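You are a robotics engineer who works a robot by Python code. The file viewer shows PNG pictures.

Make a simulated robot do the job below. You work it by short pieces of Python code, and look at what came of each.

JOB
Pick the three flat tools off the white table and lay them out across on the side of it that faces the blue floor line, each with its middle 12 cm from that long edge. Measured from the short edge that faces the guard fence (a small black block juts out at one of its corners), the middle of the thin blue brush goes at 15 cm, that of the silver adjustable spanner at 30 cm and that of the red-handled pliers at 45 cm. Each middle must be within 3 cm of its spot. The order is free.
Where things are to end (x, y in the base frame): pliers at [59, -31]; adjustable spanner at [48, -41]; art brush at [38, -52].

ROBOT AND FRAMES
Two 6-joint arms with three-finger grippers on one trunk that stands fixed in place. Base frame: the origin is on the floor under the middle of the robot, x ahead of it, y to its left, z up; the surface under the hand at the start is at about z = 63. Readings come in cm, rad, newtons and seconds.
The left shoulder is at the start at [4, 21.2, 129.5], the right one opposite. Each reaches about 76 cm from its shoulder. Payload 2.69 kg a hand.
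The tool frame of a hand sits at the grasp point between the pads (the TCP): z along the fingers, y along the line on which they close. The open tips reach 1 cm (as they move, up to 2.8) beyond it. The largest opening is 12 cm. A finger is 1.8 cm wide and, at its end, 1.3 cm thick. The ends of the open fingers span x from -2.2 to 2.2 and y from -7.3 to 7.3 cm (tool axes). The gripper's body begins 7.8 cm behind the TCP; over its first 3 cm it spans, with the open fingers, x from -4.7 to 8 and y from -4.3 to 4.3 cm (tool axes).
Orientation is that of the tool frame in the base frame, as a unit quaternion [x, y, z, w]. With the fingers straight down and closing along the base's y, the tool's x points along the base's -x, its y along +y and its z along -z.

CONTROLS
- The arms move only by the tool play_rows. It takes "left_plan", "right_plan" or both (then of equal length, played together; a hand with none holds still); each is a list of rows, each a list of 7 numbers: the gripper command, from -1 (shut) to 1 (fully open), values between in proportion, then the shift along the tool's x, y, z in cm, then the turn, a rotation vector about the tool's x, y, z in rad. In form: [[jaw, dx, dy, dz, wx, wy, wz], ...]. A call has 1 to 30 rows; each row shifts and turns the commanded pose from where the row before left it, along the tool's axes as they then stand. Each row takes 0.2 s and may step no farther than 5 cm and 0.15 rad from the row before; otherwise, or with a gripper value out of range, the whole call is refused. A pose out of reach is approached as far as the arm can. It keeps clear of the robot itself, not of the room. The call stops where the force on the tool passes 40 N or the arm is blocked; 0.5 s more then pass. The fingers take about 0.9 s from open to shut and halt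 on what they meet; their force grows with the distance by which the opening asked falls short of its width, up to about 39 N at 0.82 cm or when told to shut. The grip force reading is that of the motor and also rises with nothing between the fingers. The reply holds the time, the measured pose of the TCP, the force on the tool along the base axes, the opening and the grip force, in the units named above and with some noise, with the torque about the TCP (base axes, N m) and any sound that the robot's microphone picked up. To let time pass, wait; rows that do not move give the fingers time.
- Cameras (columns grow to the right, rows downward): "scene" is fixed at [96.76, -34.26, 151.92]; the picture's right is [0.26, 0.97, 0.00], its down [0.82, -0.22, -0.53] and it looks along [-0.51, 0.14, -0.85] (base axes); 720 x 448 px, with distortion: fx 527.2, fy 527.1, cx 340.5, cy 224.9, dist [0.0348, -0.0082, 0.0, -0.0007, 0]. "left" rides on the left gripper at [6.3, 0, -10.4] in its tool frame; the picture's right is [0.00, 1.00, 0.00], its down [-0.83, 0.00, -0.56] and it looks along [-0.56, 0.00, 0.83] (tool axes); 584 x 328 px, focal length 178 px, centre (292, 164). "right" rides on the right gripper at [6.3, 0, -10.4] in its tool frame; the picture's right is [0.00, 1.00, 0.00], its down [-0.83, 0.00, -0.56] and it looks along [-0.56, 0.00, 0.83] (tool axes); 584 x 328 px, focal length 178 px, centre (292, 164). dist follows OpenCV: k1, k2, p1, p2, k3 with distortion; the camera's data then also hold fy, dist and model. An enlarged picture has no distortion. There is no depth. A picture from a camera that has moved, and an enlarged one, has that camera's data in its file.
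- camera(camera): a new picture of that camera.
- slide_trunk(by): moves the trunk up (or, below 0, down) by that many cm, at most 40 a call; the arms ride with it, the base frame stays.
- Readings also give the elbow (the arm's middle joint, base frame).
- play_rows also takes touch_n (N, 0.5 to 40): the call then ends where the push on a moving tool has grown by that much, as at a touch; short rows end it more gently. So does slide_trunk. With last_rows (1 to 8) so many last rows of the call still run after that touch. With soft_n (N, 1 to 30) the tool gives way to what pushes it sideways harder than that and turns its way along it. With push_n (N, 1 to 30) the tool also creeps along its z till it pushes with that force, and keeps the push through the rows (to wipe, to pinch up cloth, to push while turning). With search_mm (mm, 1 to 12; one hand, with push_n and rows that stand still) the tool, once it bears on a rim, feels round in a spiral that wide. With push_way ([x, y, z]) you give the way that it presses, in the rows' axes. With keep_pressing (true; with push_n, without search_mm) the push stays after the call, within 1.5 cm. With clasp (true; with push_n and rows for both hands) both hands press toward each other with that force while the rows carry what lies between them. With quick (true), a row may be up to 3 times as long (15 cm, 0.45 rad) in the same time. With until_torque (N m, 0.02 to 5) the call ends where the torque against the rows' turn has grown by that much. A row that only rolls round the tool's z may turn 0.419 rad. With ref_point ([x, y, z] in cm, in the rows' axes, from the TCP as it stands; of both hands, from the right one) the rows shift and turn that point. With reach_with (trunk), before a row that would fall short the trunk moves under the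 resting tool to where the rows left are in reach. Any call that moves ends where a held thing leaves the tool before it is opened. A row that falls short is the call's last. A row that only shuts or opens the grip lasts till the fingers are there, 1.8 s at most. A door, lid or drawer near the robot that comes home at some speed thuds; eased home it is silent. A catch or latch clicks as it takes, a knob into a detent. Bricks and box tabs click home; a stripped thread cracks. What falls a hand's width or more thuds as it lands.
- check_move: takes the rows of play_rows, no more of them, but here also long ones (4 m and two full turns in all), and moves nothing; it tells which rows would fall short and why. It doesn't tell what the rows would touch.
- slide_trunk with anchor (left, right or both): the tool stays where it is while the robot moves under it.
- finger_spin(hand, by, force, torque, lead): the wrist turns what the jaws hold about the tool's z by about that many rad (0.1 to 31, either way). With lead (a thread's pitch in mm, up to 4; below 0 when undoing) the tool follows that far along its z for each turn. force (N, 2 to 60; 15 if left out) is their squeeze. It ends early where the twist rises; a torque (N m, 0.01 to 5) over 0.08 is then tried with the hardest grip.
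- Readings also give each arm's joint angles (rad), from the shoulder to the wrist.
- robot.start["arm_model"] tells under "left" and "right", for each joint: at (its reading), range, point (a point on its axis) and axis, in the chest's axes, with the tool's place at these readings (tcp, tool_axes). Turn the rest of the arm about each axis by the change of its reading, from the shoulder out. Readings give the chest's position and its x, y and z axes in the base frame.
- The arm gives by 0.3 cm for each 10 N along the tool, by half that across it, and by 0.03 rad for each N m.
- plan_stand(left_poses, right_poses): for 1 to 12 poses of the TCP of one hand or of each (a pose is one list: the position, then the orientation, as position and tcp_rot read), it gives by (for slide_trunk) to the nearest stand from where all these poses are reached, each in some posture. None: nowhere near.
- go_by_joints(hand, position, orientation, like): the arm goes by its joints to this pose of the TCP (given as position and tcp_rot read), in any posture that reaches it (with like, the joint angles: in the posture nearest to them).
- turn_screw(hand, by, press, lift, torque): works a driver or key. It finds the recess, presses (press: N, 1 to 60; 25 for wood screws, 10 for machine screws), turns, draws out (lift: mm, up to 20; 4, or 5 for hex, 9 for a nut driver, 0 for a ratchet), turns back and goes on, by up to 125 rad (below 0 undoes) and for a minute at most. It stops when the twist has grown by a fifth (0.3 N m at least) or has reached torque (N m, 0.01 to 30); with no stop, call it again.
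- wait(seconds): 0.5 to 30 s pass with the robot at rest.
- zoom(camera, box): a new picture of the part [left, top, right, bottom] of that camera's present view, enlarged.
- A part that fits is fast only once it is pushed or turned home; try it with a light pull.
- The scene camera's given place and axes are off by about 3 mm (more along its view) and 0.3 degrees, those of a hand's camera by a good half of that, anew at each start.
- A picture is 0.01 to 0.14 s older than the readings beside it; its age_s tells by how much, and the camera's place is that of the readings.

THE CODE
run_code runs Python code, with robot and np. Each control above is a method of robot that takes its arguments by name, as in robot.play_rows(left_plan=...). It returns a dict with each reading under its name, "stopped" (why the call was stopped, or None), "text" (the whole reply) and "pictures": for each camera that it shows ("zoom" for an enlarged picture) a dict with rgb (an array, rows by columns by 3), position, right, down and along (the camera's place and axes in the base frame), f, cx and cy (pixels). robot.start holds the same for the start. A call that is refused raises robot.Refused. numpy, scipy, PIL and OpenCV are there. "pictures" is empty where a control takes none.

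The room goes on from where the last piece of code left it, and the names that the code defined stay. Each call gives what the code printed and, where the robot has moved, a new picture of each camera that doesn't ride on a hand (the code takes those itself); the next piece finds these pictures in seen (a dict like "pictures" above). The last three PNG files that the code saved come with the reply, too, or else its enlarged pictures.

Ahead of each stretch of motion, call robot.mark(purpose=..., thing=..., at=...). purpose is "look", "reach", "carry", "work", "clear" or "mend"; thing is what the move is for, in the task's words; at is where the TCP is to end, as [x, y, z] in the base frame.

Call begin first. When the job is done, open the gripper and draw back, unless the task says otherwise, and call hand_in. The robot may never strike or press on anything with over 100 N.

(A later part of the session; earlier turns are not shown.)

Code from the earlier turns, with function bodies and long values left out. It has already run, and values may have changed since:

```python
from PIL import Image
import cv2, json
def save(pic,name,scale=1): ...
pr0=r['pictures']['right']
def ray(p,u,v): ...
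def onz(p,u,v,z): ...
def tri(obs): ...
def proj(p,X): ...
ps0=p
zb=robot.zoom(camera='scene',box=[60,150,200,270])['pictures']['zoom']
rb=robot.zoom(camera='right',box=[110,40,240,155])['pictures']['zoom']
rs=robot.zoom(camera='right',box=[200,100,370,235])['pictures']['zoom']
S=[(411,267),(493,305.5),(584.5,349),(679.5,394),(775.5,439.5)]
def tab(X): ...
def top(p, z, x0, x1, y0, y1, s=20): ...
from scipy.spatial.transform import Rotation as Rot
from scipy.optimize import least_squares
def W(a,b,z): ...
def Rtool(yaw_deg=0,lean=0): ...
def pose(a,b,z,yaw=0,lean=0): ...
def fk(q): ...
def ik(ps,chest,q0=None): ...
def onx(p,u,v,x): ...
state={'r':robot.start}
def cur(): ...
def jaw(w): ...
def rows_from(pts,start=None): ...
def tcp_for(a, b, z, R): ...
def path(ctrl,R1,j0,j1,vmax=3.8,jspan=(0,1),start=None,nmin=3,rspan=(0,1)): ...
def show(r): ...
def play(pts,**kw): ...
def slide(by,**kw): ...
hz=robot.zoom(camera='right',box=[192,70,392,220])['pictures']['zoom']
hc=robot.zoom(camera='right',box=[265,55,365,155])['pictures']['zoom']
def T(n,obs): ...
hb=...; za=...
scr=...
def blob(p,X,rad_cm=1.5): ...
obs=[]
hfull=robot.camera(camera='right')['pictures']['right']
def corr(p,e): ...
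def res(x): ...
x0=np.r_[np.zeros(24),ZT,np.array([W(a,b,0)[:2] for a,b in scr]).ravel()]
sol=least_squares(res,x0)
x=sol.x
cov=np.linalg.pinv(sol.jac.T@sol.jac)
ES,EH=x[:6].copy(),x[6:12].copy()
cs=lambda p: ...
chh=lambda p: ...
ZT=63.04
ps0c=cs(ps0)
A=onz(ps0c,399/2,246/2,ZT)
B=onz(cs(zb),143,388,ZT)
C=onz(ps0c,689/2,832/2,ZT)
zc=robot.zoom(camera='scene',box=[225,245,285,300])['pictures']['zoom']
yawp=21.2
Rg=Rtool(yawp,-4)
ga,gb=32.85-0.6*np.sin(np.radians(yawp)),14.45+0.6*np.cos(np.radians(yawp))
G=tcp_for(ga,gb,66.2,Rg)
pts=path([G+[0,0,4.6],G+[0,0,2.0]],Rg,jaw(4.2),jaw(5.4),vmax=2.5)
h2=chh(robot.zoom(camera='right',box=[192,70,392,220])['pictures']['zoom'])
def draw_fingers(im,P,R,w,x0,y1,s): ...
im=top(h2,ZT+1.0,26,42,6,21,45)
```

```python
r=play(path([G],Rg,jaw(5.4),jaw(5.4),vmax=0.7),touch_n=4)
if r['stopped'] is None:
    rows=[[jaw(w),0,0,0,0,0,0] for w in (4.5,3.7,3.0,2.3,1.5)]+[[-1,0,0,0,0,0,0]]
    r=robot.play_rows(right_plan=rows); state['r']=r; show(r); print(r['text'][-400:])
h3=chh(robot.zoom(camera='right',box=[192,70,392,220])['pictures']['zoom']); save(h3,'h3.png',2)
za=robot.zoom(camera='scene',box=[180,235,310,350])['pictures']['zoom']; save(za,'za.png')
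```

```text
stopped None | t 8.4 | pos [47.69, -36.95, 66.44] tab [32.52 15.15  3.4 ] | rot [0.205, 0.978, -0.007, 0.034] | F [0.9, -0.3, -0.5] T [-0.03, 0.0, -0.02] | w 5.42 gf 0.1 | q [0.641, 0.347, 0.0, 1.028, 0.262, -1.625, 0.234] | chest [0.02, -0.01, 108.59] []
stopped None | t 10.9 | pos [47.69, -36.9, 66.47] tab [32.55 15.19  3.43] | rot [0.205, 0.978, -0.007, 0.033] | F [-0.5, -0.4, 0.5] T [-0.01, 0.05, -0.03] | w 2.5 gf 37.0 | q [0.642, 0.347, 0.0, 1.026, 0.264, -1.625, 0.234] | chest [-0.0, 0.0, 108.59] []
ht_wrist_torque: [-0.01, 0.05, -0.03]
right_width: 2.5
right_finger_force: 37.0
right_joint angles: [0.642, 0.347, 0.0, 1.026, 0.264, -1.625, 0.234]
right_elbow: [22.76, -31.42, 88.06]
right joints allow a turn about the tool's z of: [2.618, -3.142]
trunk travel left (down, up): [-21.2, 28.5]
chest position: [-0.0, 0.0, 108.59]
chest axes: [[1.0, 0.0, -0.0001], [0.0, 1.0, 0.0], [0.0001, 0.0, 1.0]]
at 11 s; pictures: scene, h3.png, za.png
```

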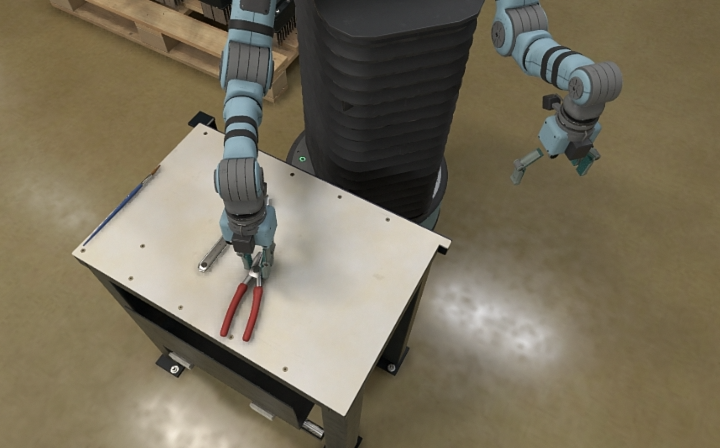

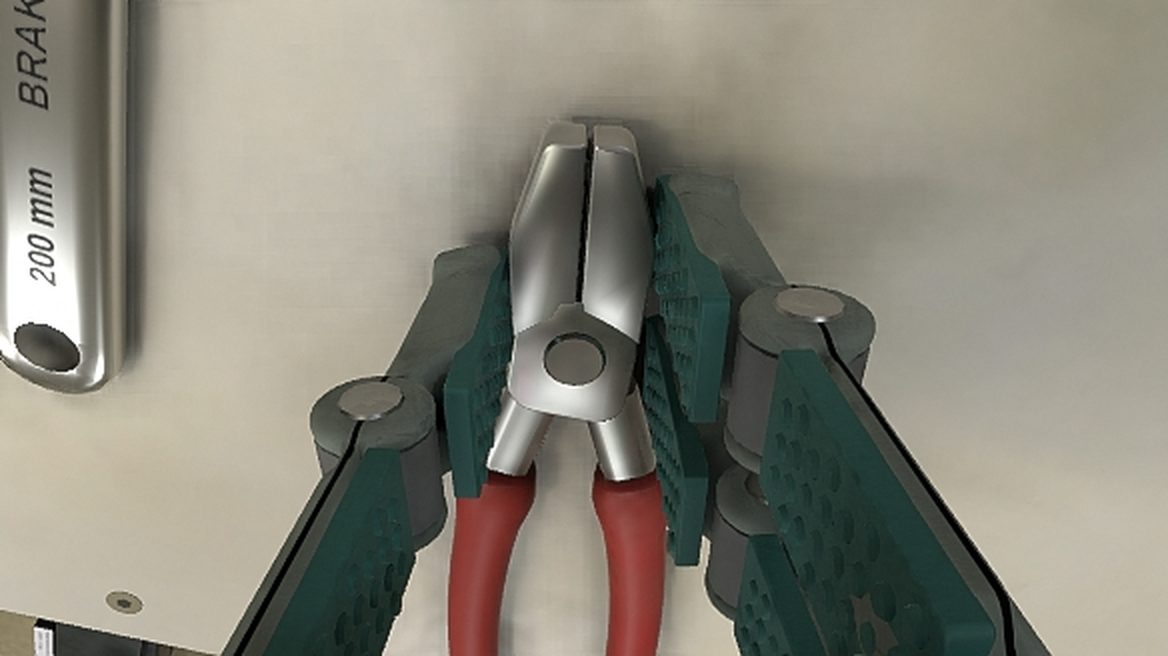

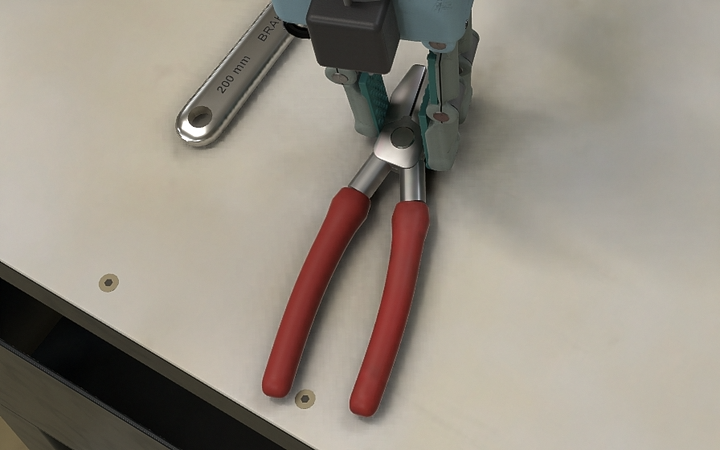

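```python
hl=tab(onz(cs(za),277,386,ZT+.8));hr=tab(onz(cs(za),364,404,ZT+.8));pv=tab(onz(cs(za),402,137,ZT+1.4));tp=tab(onz(cs(za),422,66,ZT+1.3))
pv2=tab(onz(h3,574/2,360/2,ZT+1.4))
ax=pv[:2]-(hl[:2]+hr[:2])/2; ang=np.degrees(np.arctan2(-ax[0],ax[1])); print(hl,hr,pv,pv2,tp,ang)
p_,R_=cur(); zgrip=p_[2]
mid=(pv[:2]+pv2[:2])/2-4.4*ax/np.linalg.norm(ax)
mid_tool=R_.inv().apply(W(*mid,ZT+.7)-p_)
Rpl=Rot.from_euler('z',-ang,degrees=True)*R_
Gp=W(44.9,11.8,ZT+.7)-Rpl.apply(mid_tool); print(Gp,tab(Gp))
up=5.0
pts=path([p_+[0,0,6],p_+[0,0,6.5],Gp+[0,0,up+1],Gp+[0,0,up]],Rpl,-1,-1,vmax=2.2,rspan=(0.15,1))
print(len(pts),ik(list(Gp+[0,0,up])+list(Rpl.as_quat()),108.6))
t=robot.check_move(right_plan=rows_from(pts))['text'];print(t)
if 'every row' in t:
    robot.mark(purpose='carry',thing='red-handled pliers',at=[float(x) for x in Gp])
    r=play(pts)
h4=chh(robot.zoom(camera='right',box=[192,70,392,220])['pictures']['zoom']); save(h4,'h4.png',2)
za=robot.zoom(camera='scene',box=[230,260,380,390])['pictures']['zoom']; save(za,'za.png')
```

```text
[35.06  1.27  0.8 ] [38.91  2.52  0.8 ] [32.98 14.1   1.4 ] [32.94 14.11  1.4 ] [31.56 17.81  1.3 ] 18.150913446250836
[ 54.85 -26.67  66.47] [44.85 17.36  3.43]
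12 (array([ 0.98,  0.09,  0.  ,  0.65,  0.01, -1.58,  0.66]), np.float64(1.804702006984648e-14), array([ 29.8 , -23.82,  94.69]))
every row is in reach
stopped None | t 13.7 | pos [54.76, -26.49, 71.39] tab [44.91 17.55  8.35] | rot [0.358, 0.933, -0.01, 0.034] | F [-0.2, 0.4, -2.4] T [0.13, 0.07, -0.03] | w 2.5 gf 37.3 | q [0.963, 0.089, 0.0, 0.689, 0.01, -1.597, 0.66] | chest [0.05, -0.02, 108.59] []
at 14 s; pictures: scene, h4.png, za.png
```

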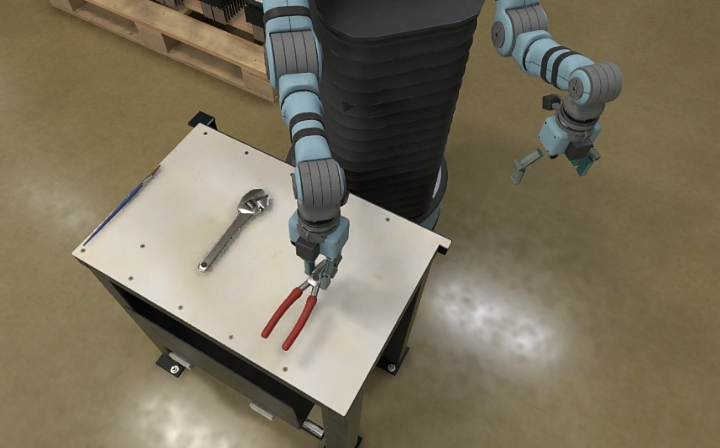

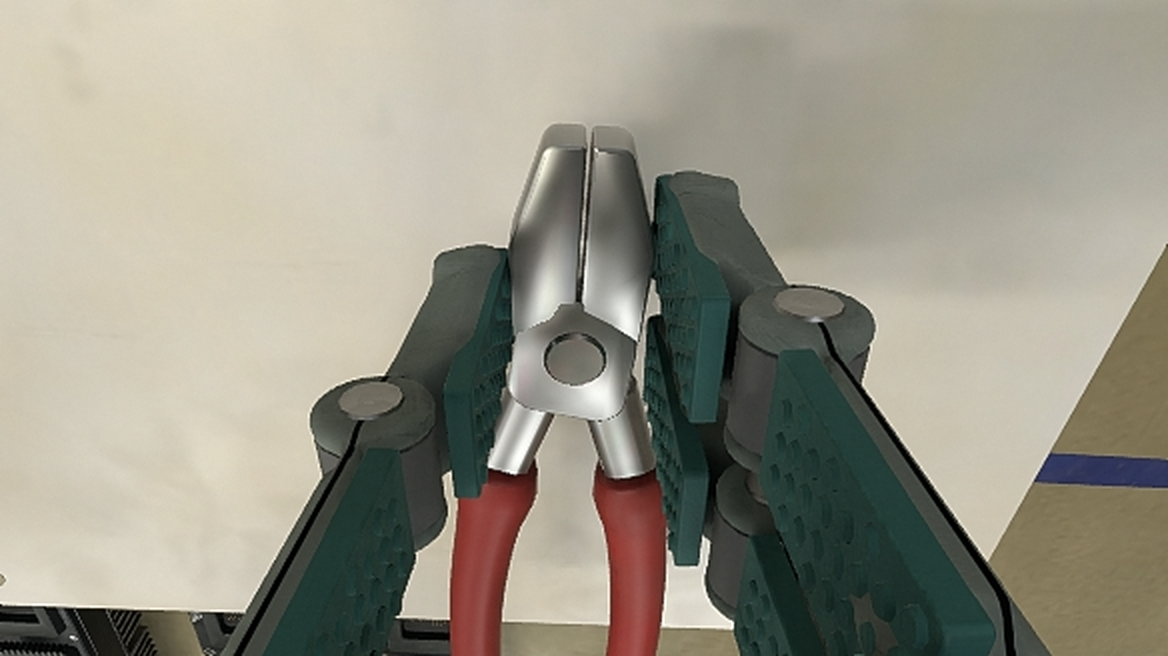

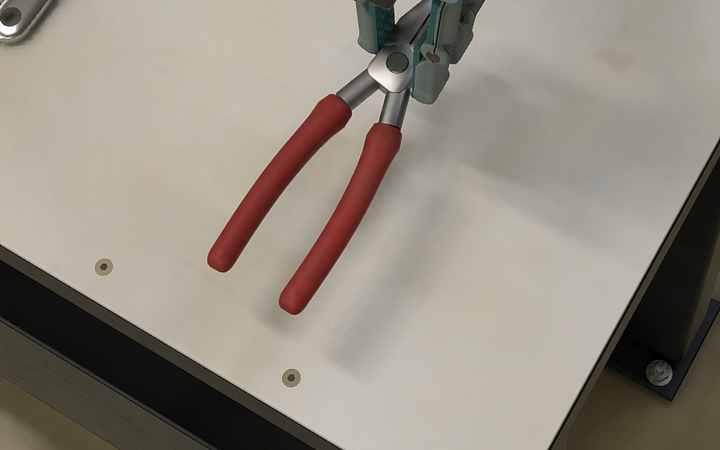

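```python
r=slide(-5.05,touch_n=4)
h4=chh(robot.zoom(camera='right',box=[192,70,392,220])['pictures']['zoom']); save(h4,'h4.png',2)
za=robot.zoom(camera='scene',box=[230,260,380,390])['pictures']['zoom']
Image.fromarray(top(cs(za),ZT+.8,34,56,-1,24,30)).save('top.png')
```

```text
stopped None | t 17.4 | pos [54.82, -26.56, 66.54] tab [44.91 17.46  3.5 ] | rot [0.359, 0.933, -0.011, 0.037] | F [-1.3, 0.4, 0.7] T [-0.09, -0.09, -0.07] | w 2.5 gf 37.0 | q [0.956, 0.087, 0.0, 0.703, 0.005, -1.597, 0.663] | chest [-0.06, 0.01, 103.6] []
at 17 s; pictures: scene, h4.png, top.png
```

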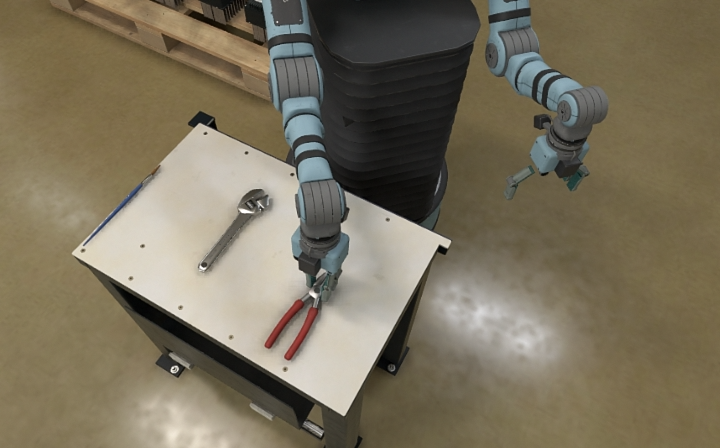

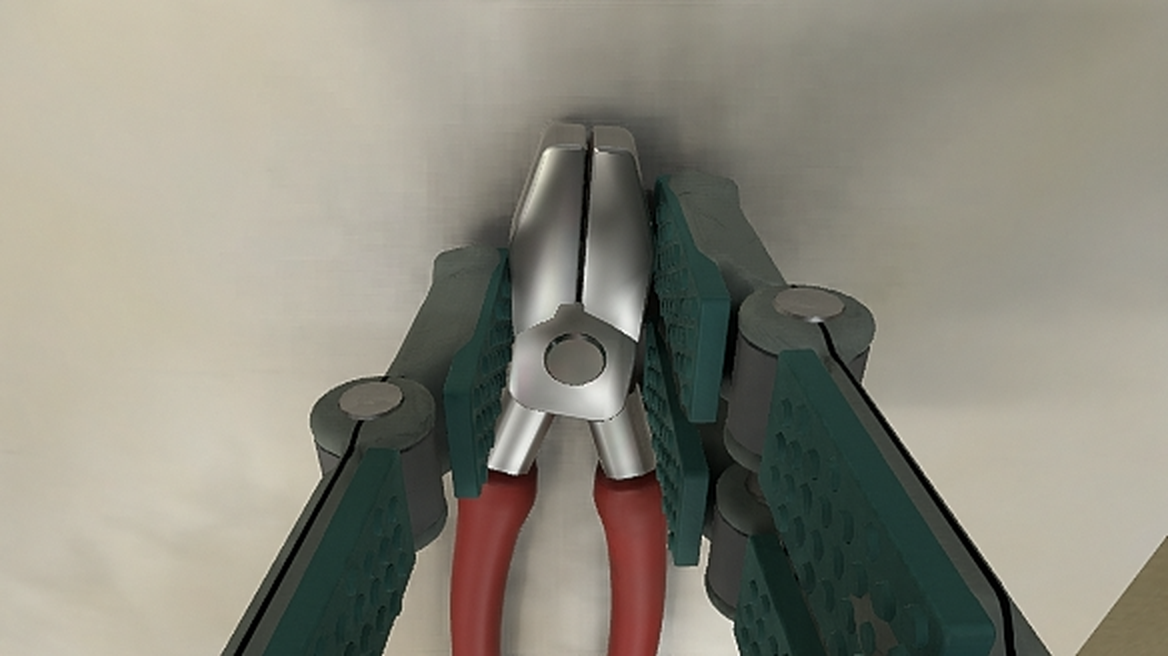

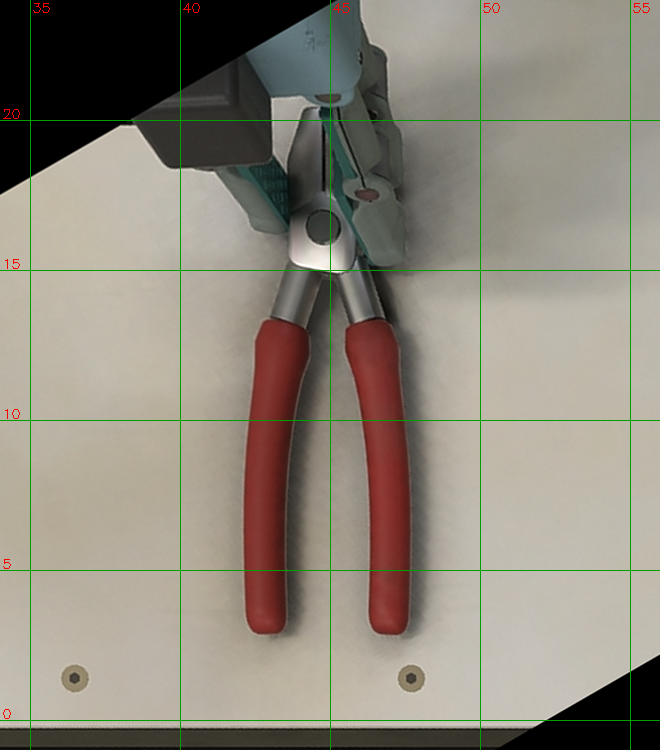

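```python
p_,R_=cur()
robot.mark(purpose='clear',thing='red-handled pliers',at=[float(x) for x in p_+[0,0,4.6]])
rows=[[jaw(w),0,0,0,0,0,0] for w in (2.3,2.62,2.95,3.28,3.62,4.1,4.8)]
r=robot.play_rows(right_plan=rows); state['r']=r; show(r)
h4=chh(robot.zoom(camera='right',box=[192,70,392,220])['pictures']['zoom']); save(h4,'h4.png',2)
if r['stopped'] is None and r['right_width']>4.4:
    r=slide(4.6)
za=robot.zoom(camera='scene',box=[170,175,380,390])['pictures']['zoom']
Image.fromarray(top(cs(za),ZT+.7,18,56,-1,33,28)).save('top.png')
```

```text
stopped None | t 19.6 | pos [54.82, -26.53, 66.49] tab [44.93 17.48  3.45] | rot [0.358, 0.933, -0.01, 0.035] | F [0.3, -0.2, -0.3] T [0.02, 0.0, 0.02] | w 4.76 gf 0.0 | q [0.963, 0.089, 0.0, 0.688, 0.012, -1.593, 0.661] | chest [-0.03, 0.01, 103.6] []
stopped None | t 20.8 | pos [54.73, -26.56, 70.99] tab [44.84 17.52  7.95] | rot [0.358, 0.933, -0.01, 0.035] | F [0.1, -0.1, -0.3] T [-0.01, 0.0, -0.01] | w 4.76 gf 0.0 | q [0.963, 0.089, 0.0, 0.688, 0.012, -1.593, 0.661] | chest [0.06, 0.06, 108.1] []
at 21 s; pictures: scene, h4.png, top.png
```

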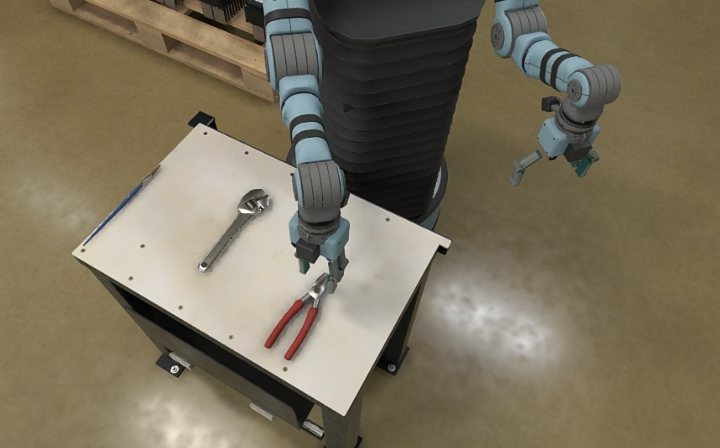

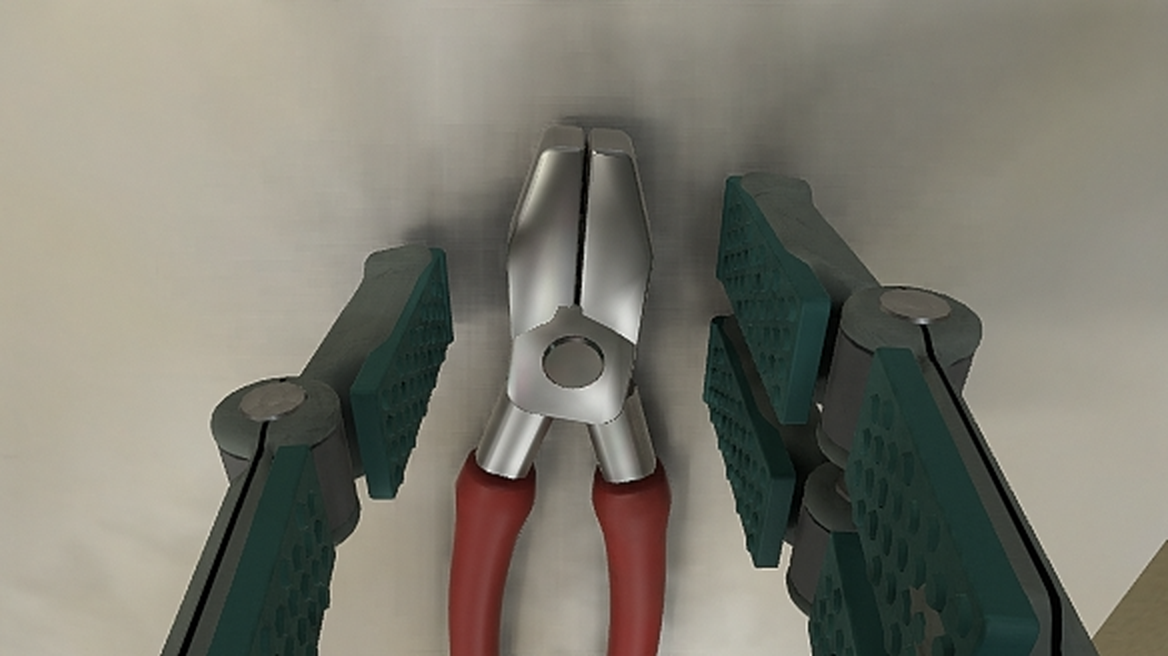

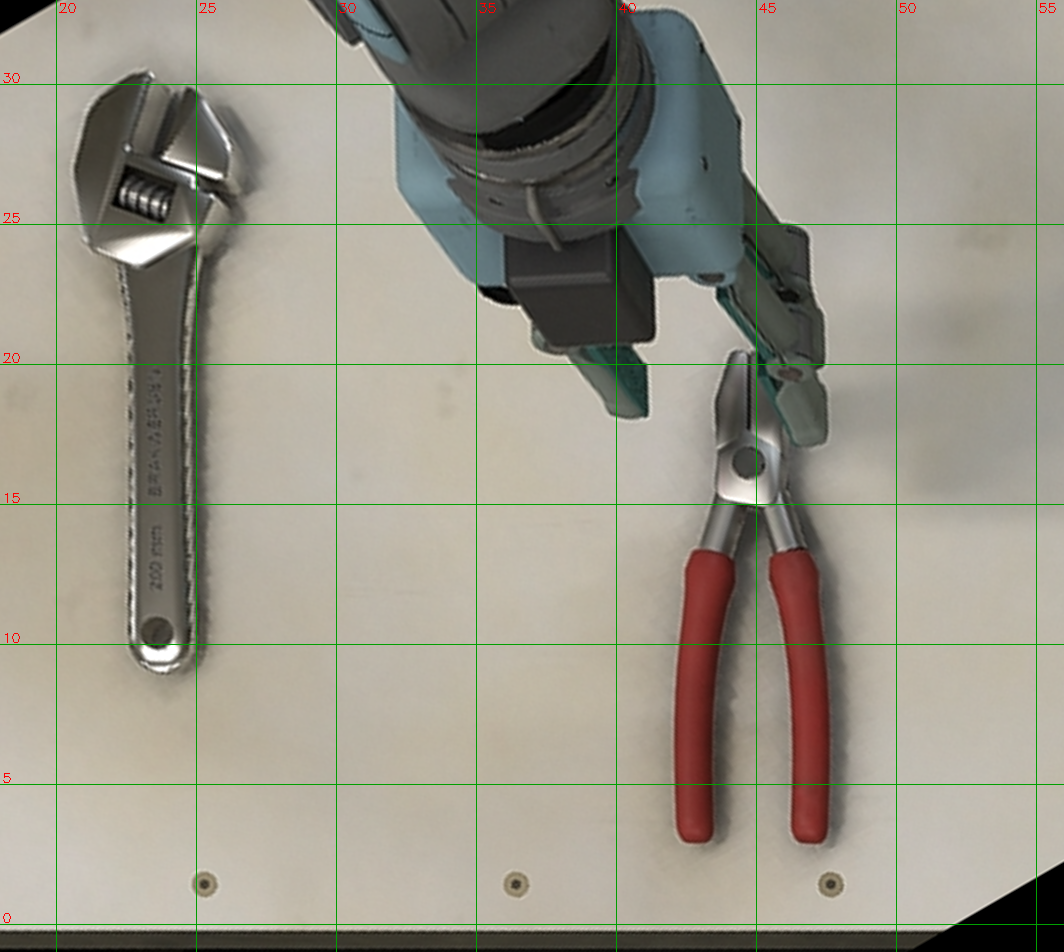

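```python
Rs=Rtool(0.4,0)
G=tcp_for(23.75,20.5,66.05,Rs)
p_,R_=cur()
pts=path([(p_+G)/2*[1,1,0]+[0,0,71.5],G+[0,0,5.5],G+[0,0,2.4]],Rs,jaw(4.8),jaw(4.8),vmax=3.4)
print(len(pts),ik(pose(30,12.2,66),108.1))
t=robot.check_move(right_plan=rows_from(pts+[(G,Rs,0)]))['text'];print(t)
if 'every row' in t:
    robot.mark(purpose='reach',thing='silver adjustable spanner',at=[float(x) for x in G])
    r=play(pts); cmd=(pts[-1][0],pts[-1][1])
hf=chh(robot.camera(camera='right')['pictures']['right']); save(hf,'hf.png',2)
h2=chh(robot.zoom(camera='right',box=[172,10,412,220])['pictures']['zoom'])
im=top(h2,ZT+0.8,16,32,7,32,36); draw_fingers(im,*cur(),4.8,16,32,36); Image.fromarray(im).save('top.png')
```

```text
10 (array([ 0.83,  0.4 ,  0.  ,  0.65,  0.27, -1.52,  0.47]), np.float64(2.090921319963514e-11), array([ 25.68, -32.71,  91.88]))
every row is in reach
stopped None | t 23.3 | pos [37.94, -39.54, 68.45] tab [23.79 20.22  5.41] | rot [0.38, 0.925, -0.002, 0.0] | F [-0.4, 0.4, -0.4] T [0.0, 0.0, 0.03] | w 4.76 gf 0.2 | q [0.321, 0.586, 0.0, 1.538, 0.578, -1.866, 0.759] | chest [0.03, 0.05, 108.09] []
at 23 s; pictures: scene, hf.png, top.png
```

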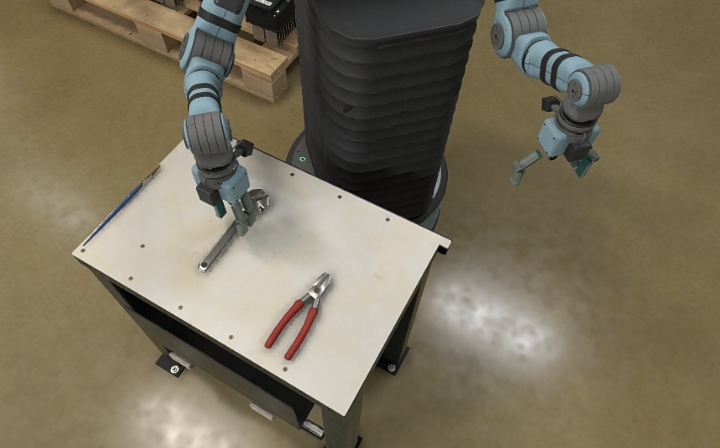

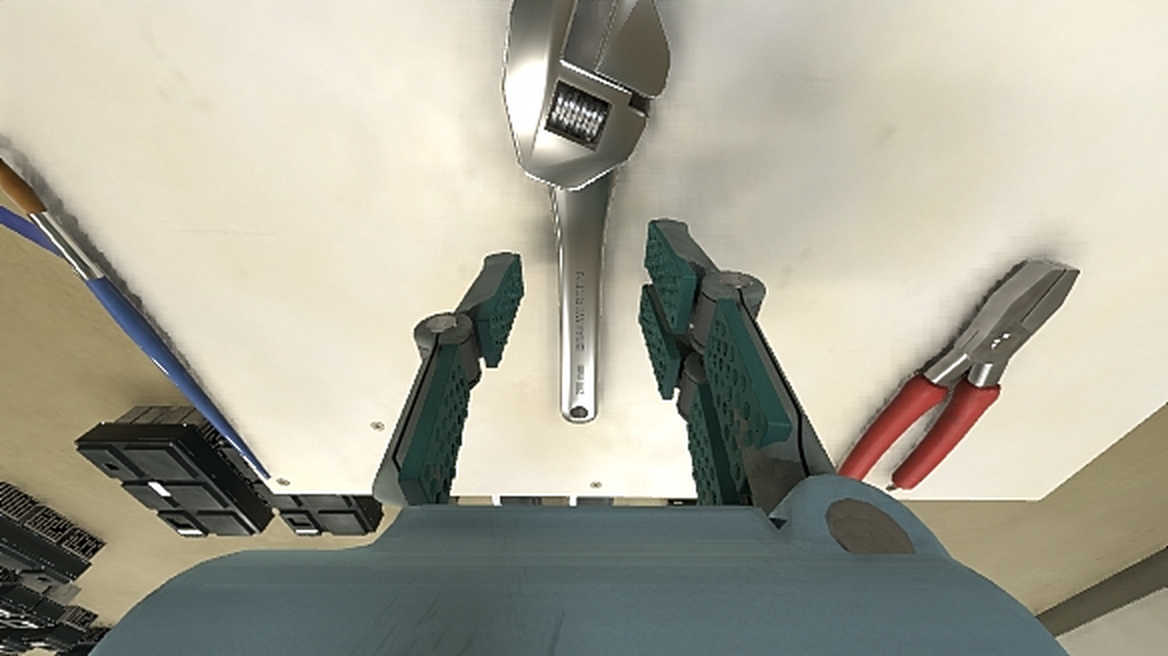

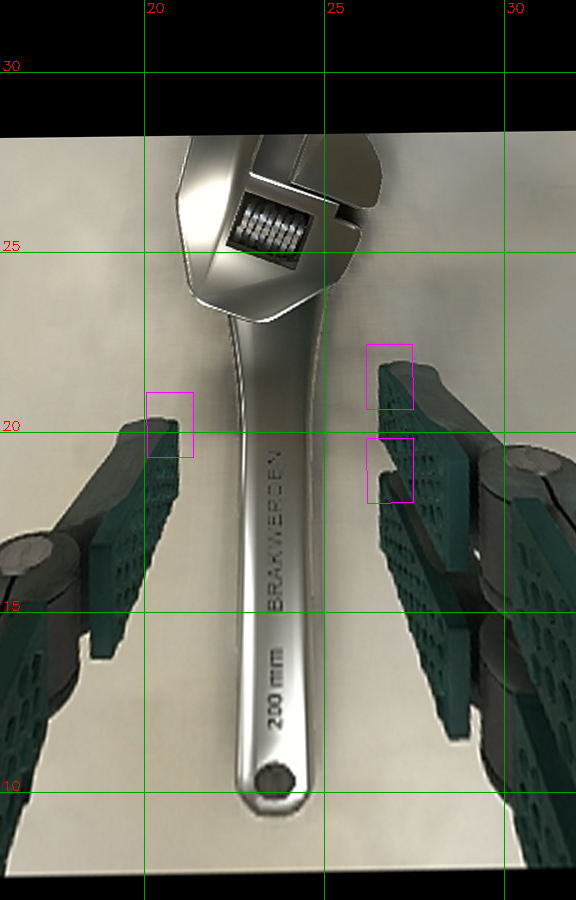

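```python
G=tcp_for(23.7,20.2,66.05,Rs)
robot.mark(purpose='reach',thing='silver adjustable spanner',at=[float(x) for x in G])
r=play(path([G],Rs,jaw(4.8),jaw(3.8),vmax=0.8),touch_n=4)
if r['stopped'] is None:
    rows=[[jaw(w),0,0,0,0,0,0] for w in (2.9,2.0)]+[[-1,0,0,0,0,0,0]]
    r=robot.play_rows(right_plan=rows); state['r']=r; show(r)
h3=chh(robot.zoom(camera='right',box=[172,10,412,220])['pictures']['zoom']); save(h3,'h3.png',2)
im=top(h3,ZT+0.8,16,32,7,32,36); draw_fingers(im,*cur(),r['right_width'],16,32,36); Image.fromarray(im).save('top.png')
za=robot.zoom(camera='scene',box=[180,180,290,280])['pictures']['zoom']; save(za,'za.png')
```

```text
stopped None | t 25.0 | pos [37.68, -39.53, 65.97] tab [23.62 20.41  2.93] | rot [0.38, 0.925, 0.002, -0.002] | F [0.8, 0.2, 0.2] T [0.04, 0.0, 0.02] | w 3.79 gf 0.1 | q [0.302, 0.564, 0.0, 1.47, 0.555, -1.789, 0.726] | chest [0.03, 0.05, 108.09] []
stopped None | t 26.4 | pos [37.7, -39.54, 65.98] tab [23.62 20.39  2.94] | rot [0.38, 0.925, 0.003, -0.003] | F [-0.8, -0.2, 0.7] T [-0.01, 0.01, 0.01] | w 2.33 gf 38.0 | q [0.304, 0.564, 0.0, 1.466, 0.555, -1.789, 0.723] | chest [0.02, 0.05, 108.09] []
at 26 s; pictures: scene, h3.png, top.png, za.png
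```

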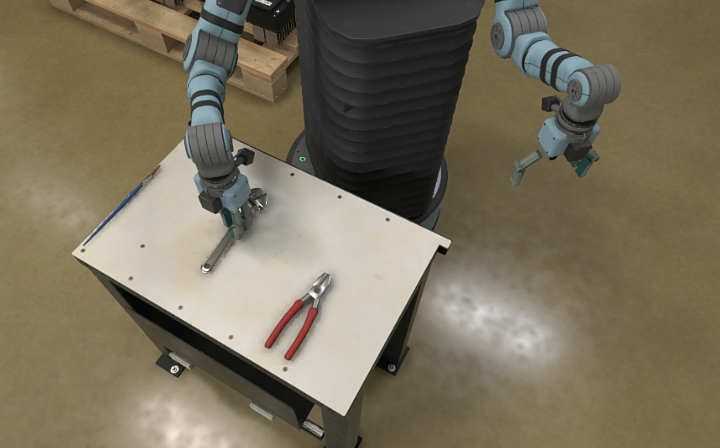

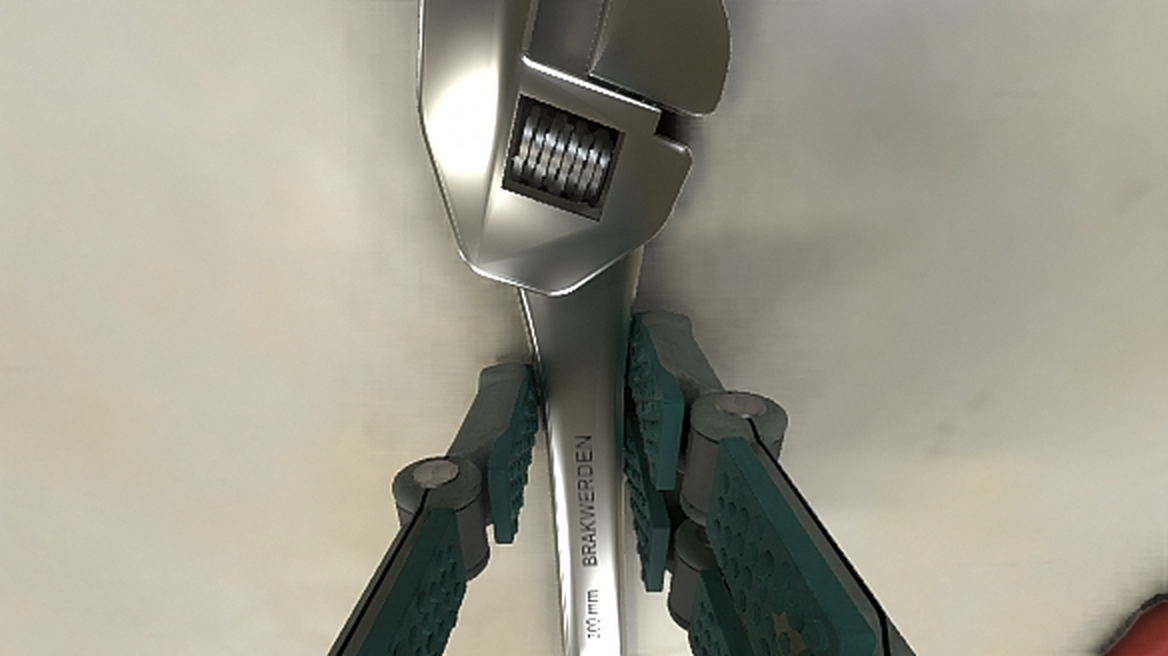

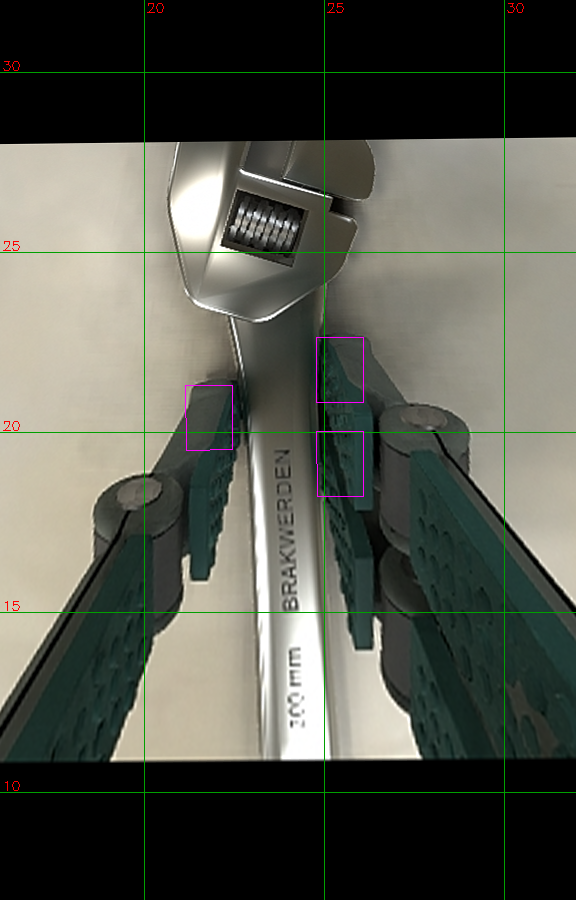

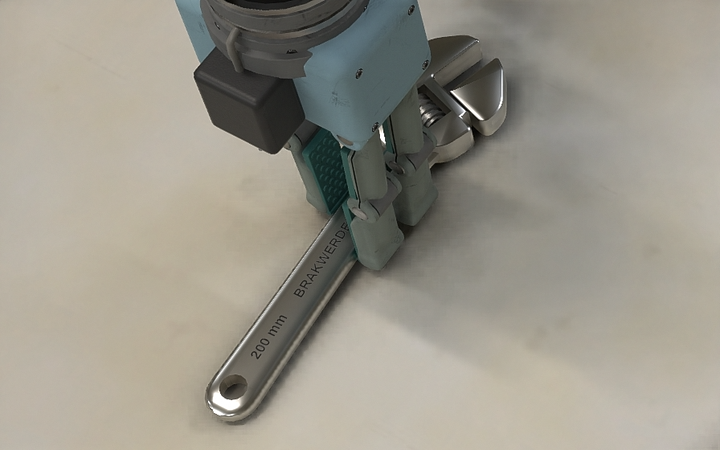

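```python
p_,R_=cur()
mid_tool=R_.inv().apply(W(23.78,19.7,ZT+.6)-p_)
Rsp=Rot.from_euler('z',-2.9,degrees=True)*R_
Gs=W(30,11.5,ZT+.6)-Rsp.apply(mid_tool); print(Gs,tab(Gs))
pts=path([p_+[0,0,6],Gs+[0,0,6],Gs+[0,0,0.9]],Rsp,-1,-1,vmax=2.3,rspan=(0.15,0.9))
t=robot.check_move(right_plan=rows_from(pts+[(Gs,Rsp,-1)]))['text'];print(len(pts),t)
if 'every row' in t:
    robot.mark(purpose='carry',thing='silver adjustable spanner',at=[float(x) for x in Gs])
    r=play(pts)
    if r['stopped'] is None and r['right_width']>1.8:
        st=(pts[-1][0],Rsp)
        r=robot.play_rows(right_plan=rows_from(path([Gs-[0,0,0.1]],Rsp,-1,-1,vmax=0.5,start=st),start=st),touch_n=4); state['r']=r; show(r)
h3=chh(robot.zoom(camera='right',box=[172,10,412,220])['pictures']['zoom']); save(h3,'h3.png',2)
za=robot.zoom(camera='scene',box=[170,200,380,390])['pictures']['zoom']
Image.fromarray(top(cs(za),ZT+.5,18,56,-1,28,28)).save('top.png')
```

```text
[ 47.92 -40.91  65.98] [29.88 12.19  2.94]
10 every row is in reach
stopped None | t 28.7 | pos [47.79, -40.8, 66.94] tab [29.87 12.36  3.9 ] | rot [0.4, 0.917, 0.001, 0.0] | F [-0.7, 0.1, -2.9] T [-0.06, 0.0, -0.03] | w 2.33 gf 37.9 | q [0.806, 0.412, 0.0, 0.728, 0.283, -1.578, 0.518] | chest [0.07, 0.02, 108.09] []
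stopped None | t 29.9 | pos [47.91, -40.93, 66.04] tab [29.86 12.18  3.  ] | rot [0.4, 0.916, 0.003, -0.001] | F [0.1, 0.5, -0.3] T [0.11, 0.07, -0.02] | w 2.33 gf 37.7 | q [0.815, 0.408, 0.0, 0.672, 0.281, -1.534, 0.506] | chest [0.04, 0.05, 108.1] []
at 30 s; pictures: scene, h3.png, top.png
```

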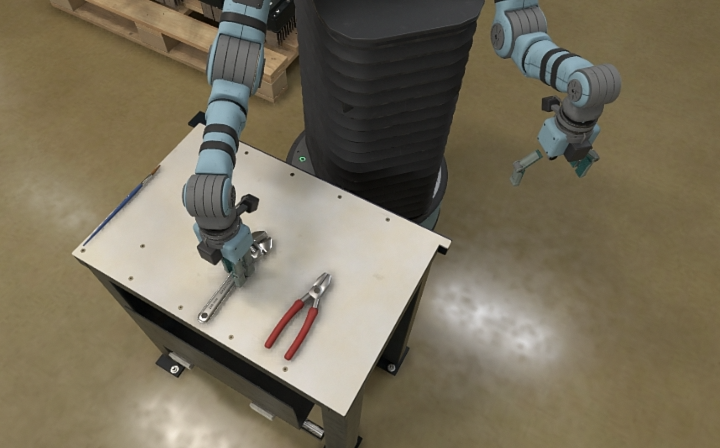

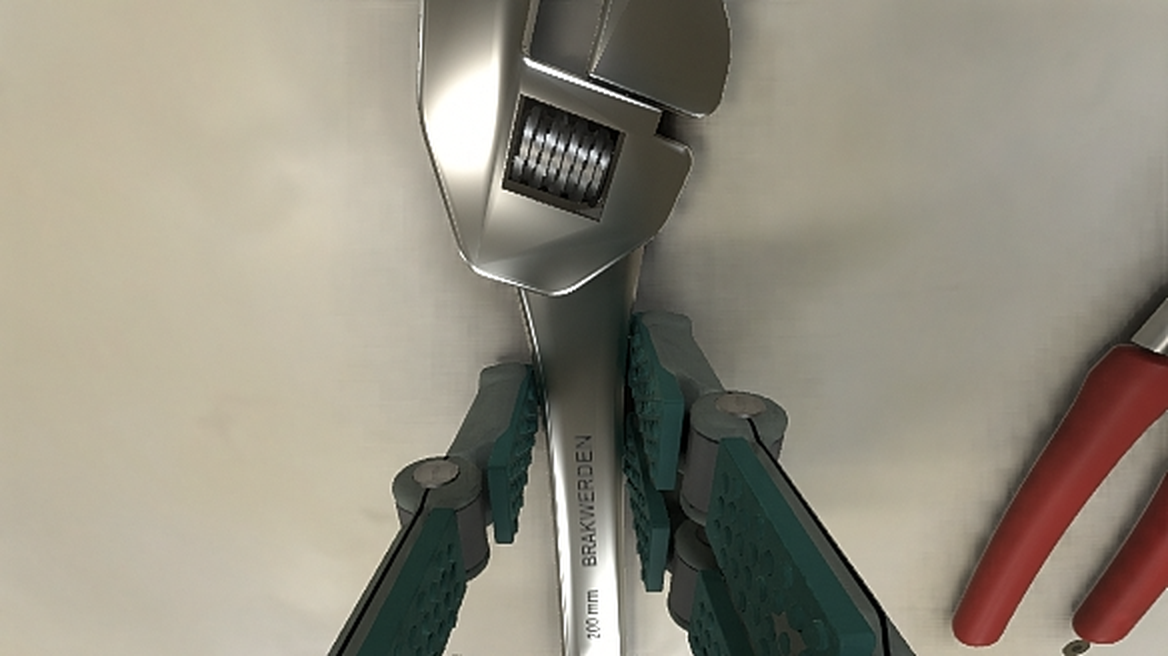

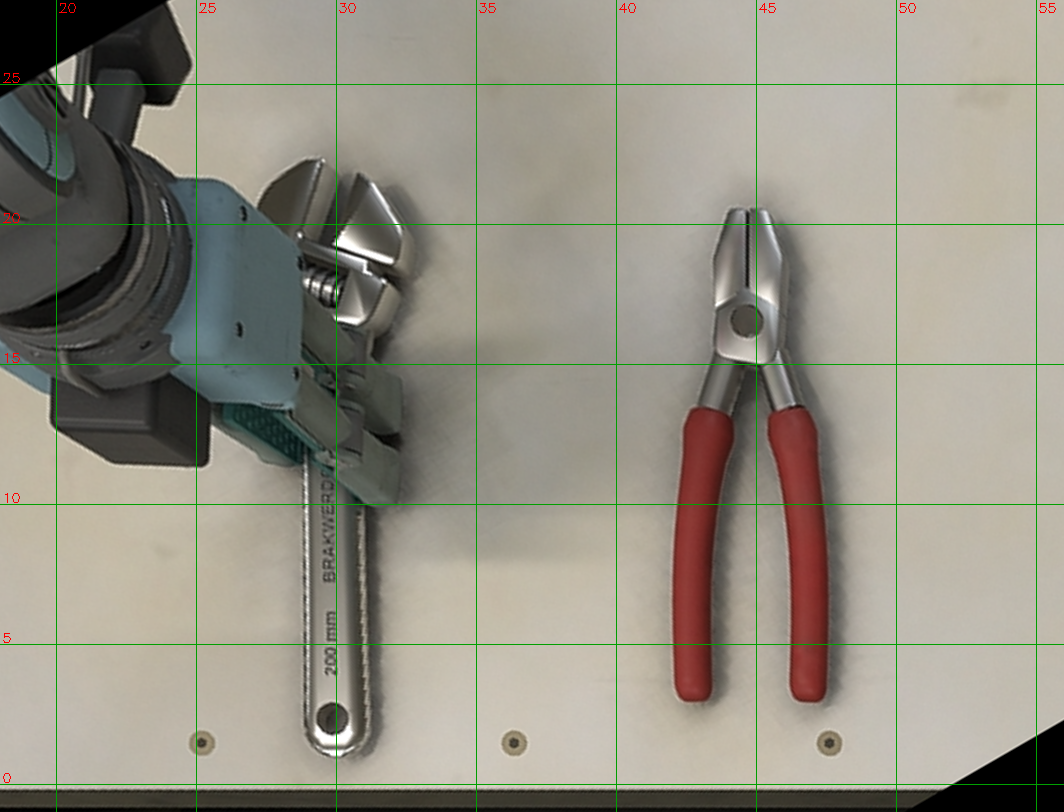

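```python
zb2=robot.zoom(camera='scene',box=[60,150,200,270])['pictures']['zoom']
T('brush tip',[(cs(zb),470,57),(chh(rb),305,48)])
T('brush end',[(cs(zb),187,358),(chh(rb),183,270),(hf,268/2,476/2)])
T('ferrule',[(cs(zb),401,130),(chh(rb),267,121),(hf,96/2,279/2)])
Image.fromarray(np.hstack([top(q,ZT+.5,-3,6,0,27,32) for q in (cs(zb),cs(zb2),chh(rb),hf)])).save('top.png')
for z in (66,68.5,70,71):
    for b in (14.5,15.5): print(z,b,ik(pose(.8,b,z),108.1))
```

```text
brush tip [ 18.38 -52.61  63.66] [ 0.72 24.8   0.62] [0.05, 0.05]
brush end [ 34.21 -68.45  63.15] [0.72 2.41 0.11] [0.02, 0.02, 0.01]
ferrule [ 22.76 -56.7   63.76] [ 0.92 18.82  0.72] [0.06, 0.06, 0.08]
66 14.5 (array([-0.03,  1.11,  0.  ,  1.07,  1.17, -1.32,  0.33]), np.float64(5.611655297541339e-12), array([  6.32, -47.41,  94.91]))
66 15.5 (array([-0.13,  1.14,  0.  ,  1.15,  1.23, -1.28,  0.38]), np.float64(1.319110977012763e-13), array([  5.2 , -47.88,  95.73]))
68.5 14.5 (array([-0.11,  1.2 ,  0.  ,  1.15,  1.27, -1.32,  0.39]), np.float64(3.041915222582532e-12), array([  5.59, -48.49,  97.19]))
68.5 15.5 (array([-0.22,  1.25,  0.  ,  1.23,  1.34, -1.26,  0.44]), np.float64(4.2284095240572585e-14), array([  4.7 , -49.01,  98.48]))
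70 14.5 (array([-0.16,  1.26,  0.  ,  1.2 ,  1.34, -1.31,  0.42]), np.float64(6.866360532141179e-14), array([  5.3 , -49.1 ,  98.82]))
70 15.5 (array([-0.29,  1.33,  0.  ,  1.27,  1.43, -1.22,  0.47]), np.float64(5.836342018322719e-11), array([  4.63, -49.65, 100.57]))
71 14.5 (array([-0.2 ,  1.31,  0.  ,  1.22,  1.39, -1.29,  0.44]), np.float64(2.002306246436803e-14), array([  5.18, -49.49, 100.06]))
71 15.5 (array([-0.36,  1.4 ,  0.  ,  1.29,  1.5 , -1.18,  0.49]), np.float64(3.808193961540504e-14), array([  4.78, -50.06, 102.35]))
at 30 s; pictures: top.png
```

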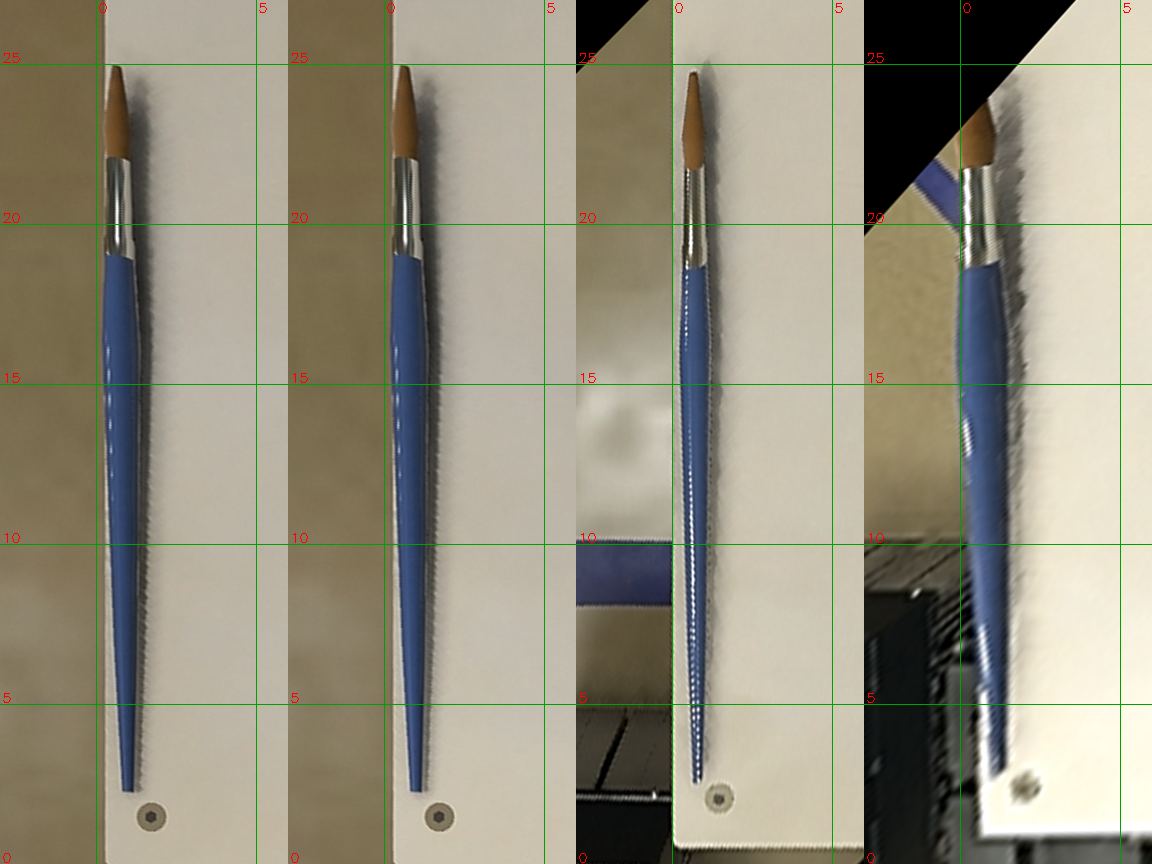

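```python
p_,R_=cur()
Rb=Rtool(0,0)
G=tcp_for(0.8,14.7,65.92,Rb)
pts=path([p_+[0,0,6],p_+[0,0,7],G+[0,0,6.5],G+[0,0,2.4]],Rb,jaw(4.0),jaw(3.4),vmax=3.8,jspan=(0.4,0.5),rspan=(0.15,0.9))
t=robot.check_move(right_plan=rows_from(pts+[(G,Rb,0)]))['text'];print(len(pts),t)
for P,_,j in pts: print(tab(P),round(6*(j+1),2))
if 'every row' in t:
    robot.mark(purpose='clear',thing='silver adjustable spanner',at=[float(x) for x in p_])
    r=robot.play_rows(right_plan=[[jaw(w),0,0,0,0,0,0] for w in (2.7,4.0)]); state['r']=r; show(r)
    robot.mark(purpose='reach',thing='thin blue brush',at=[float(x) for x in G])
    r=play(pts)
hf=chh(robot.camera(camera='right')['pictures']['right']); save(hf,'hf.png',2)
h2=chh(robot.zoom(camera='right',box=[172,10,412,220])['pictures']['zoom'])
im=top(h2,ZT+0.5,-6,8,1,26,36); draw_fingers(im,*cur(),3.4,-6,26,36); Image.fromarray(im).save('top.png')
```

```text
14 every row is in reach
[29.86 12.18  3.49] 4.0
[29.79 12.19  4.86] 4.0
[29.   12.26  6.78] 4.0
[26.69 12.46  8.08] 4.0
[23.63 12.72  8.67] 4.0
[20.22 13.02  8.88] 3.83
[16.65 13.33  8.86] 3.4
[13.09 13.64  8.67] 3.4
[ 9.69 13.93  8.34] 3.4
[ 6.6  14.2   7.88] 3.4
[ 3.98 14.42  7.29] 3.4
[ 2.01 14.6   6.57] 3.4
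[ 0.94 14.69  5.74] 3.4
[ 0.8  14.7   5.28] 3.4
stopped None | t 30.9 | pos [47.84, -40.87, 65.94] tab [29.85 12.27  2.9 ] | rot [0.4, 0.917, 0.003, -0.002] | F [-0.6, -0.4, 0.0] T [-0.01, -0.01, -0.01] | w 4.01 gf 0.0 | q [0.824, 0.407, 0.0, 0.651, 0.278, -1.522, 0.501] | chest [0.04, 0.05, 108.09] []
stopped None | t 34.0 | pos [25.57, -59.41, 68.31] tab [ 1.   14.91  5.27] | rot [0.386, 0.923, 0.002, 0.0] | F [0.2, 0.5, -0.5] T [-0.02, 0.01, -0.01] | w 3.41 gf 0.1 | q [-0.159, 1.218, 0.0, 1.192, 1.302, -1.292, 0.422] | chest [0.04, 0.03, 108.09] []
at 34 s; pictures: scene, hf.png, top.png
```

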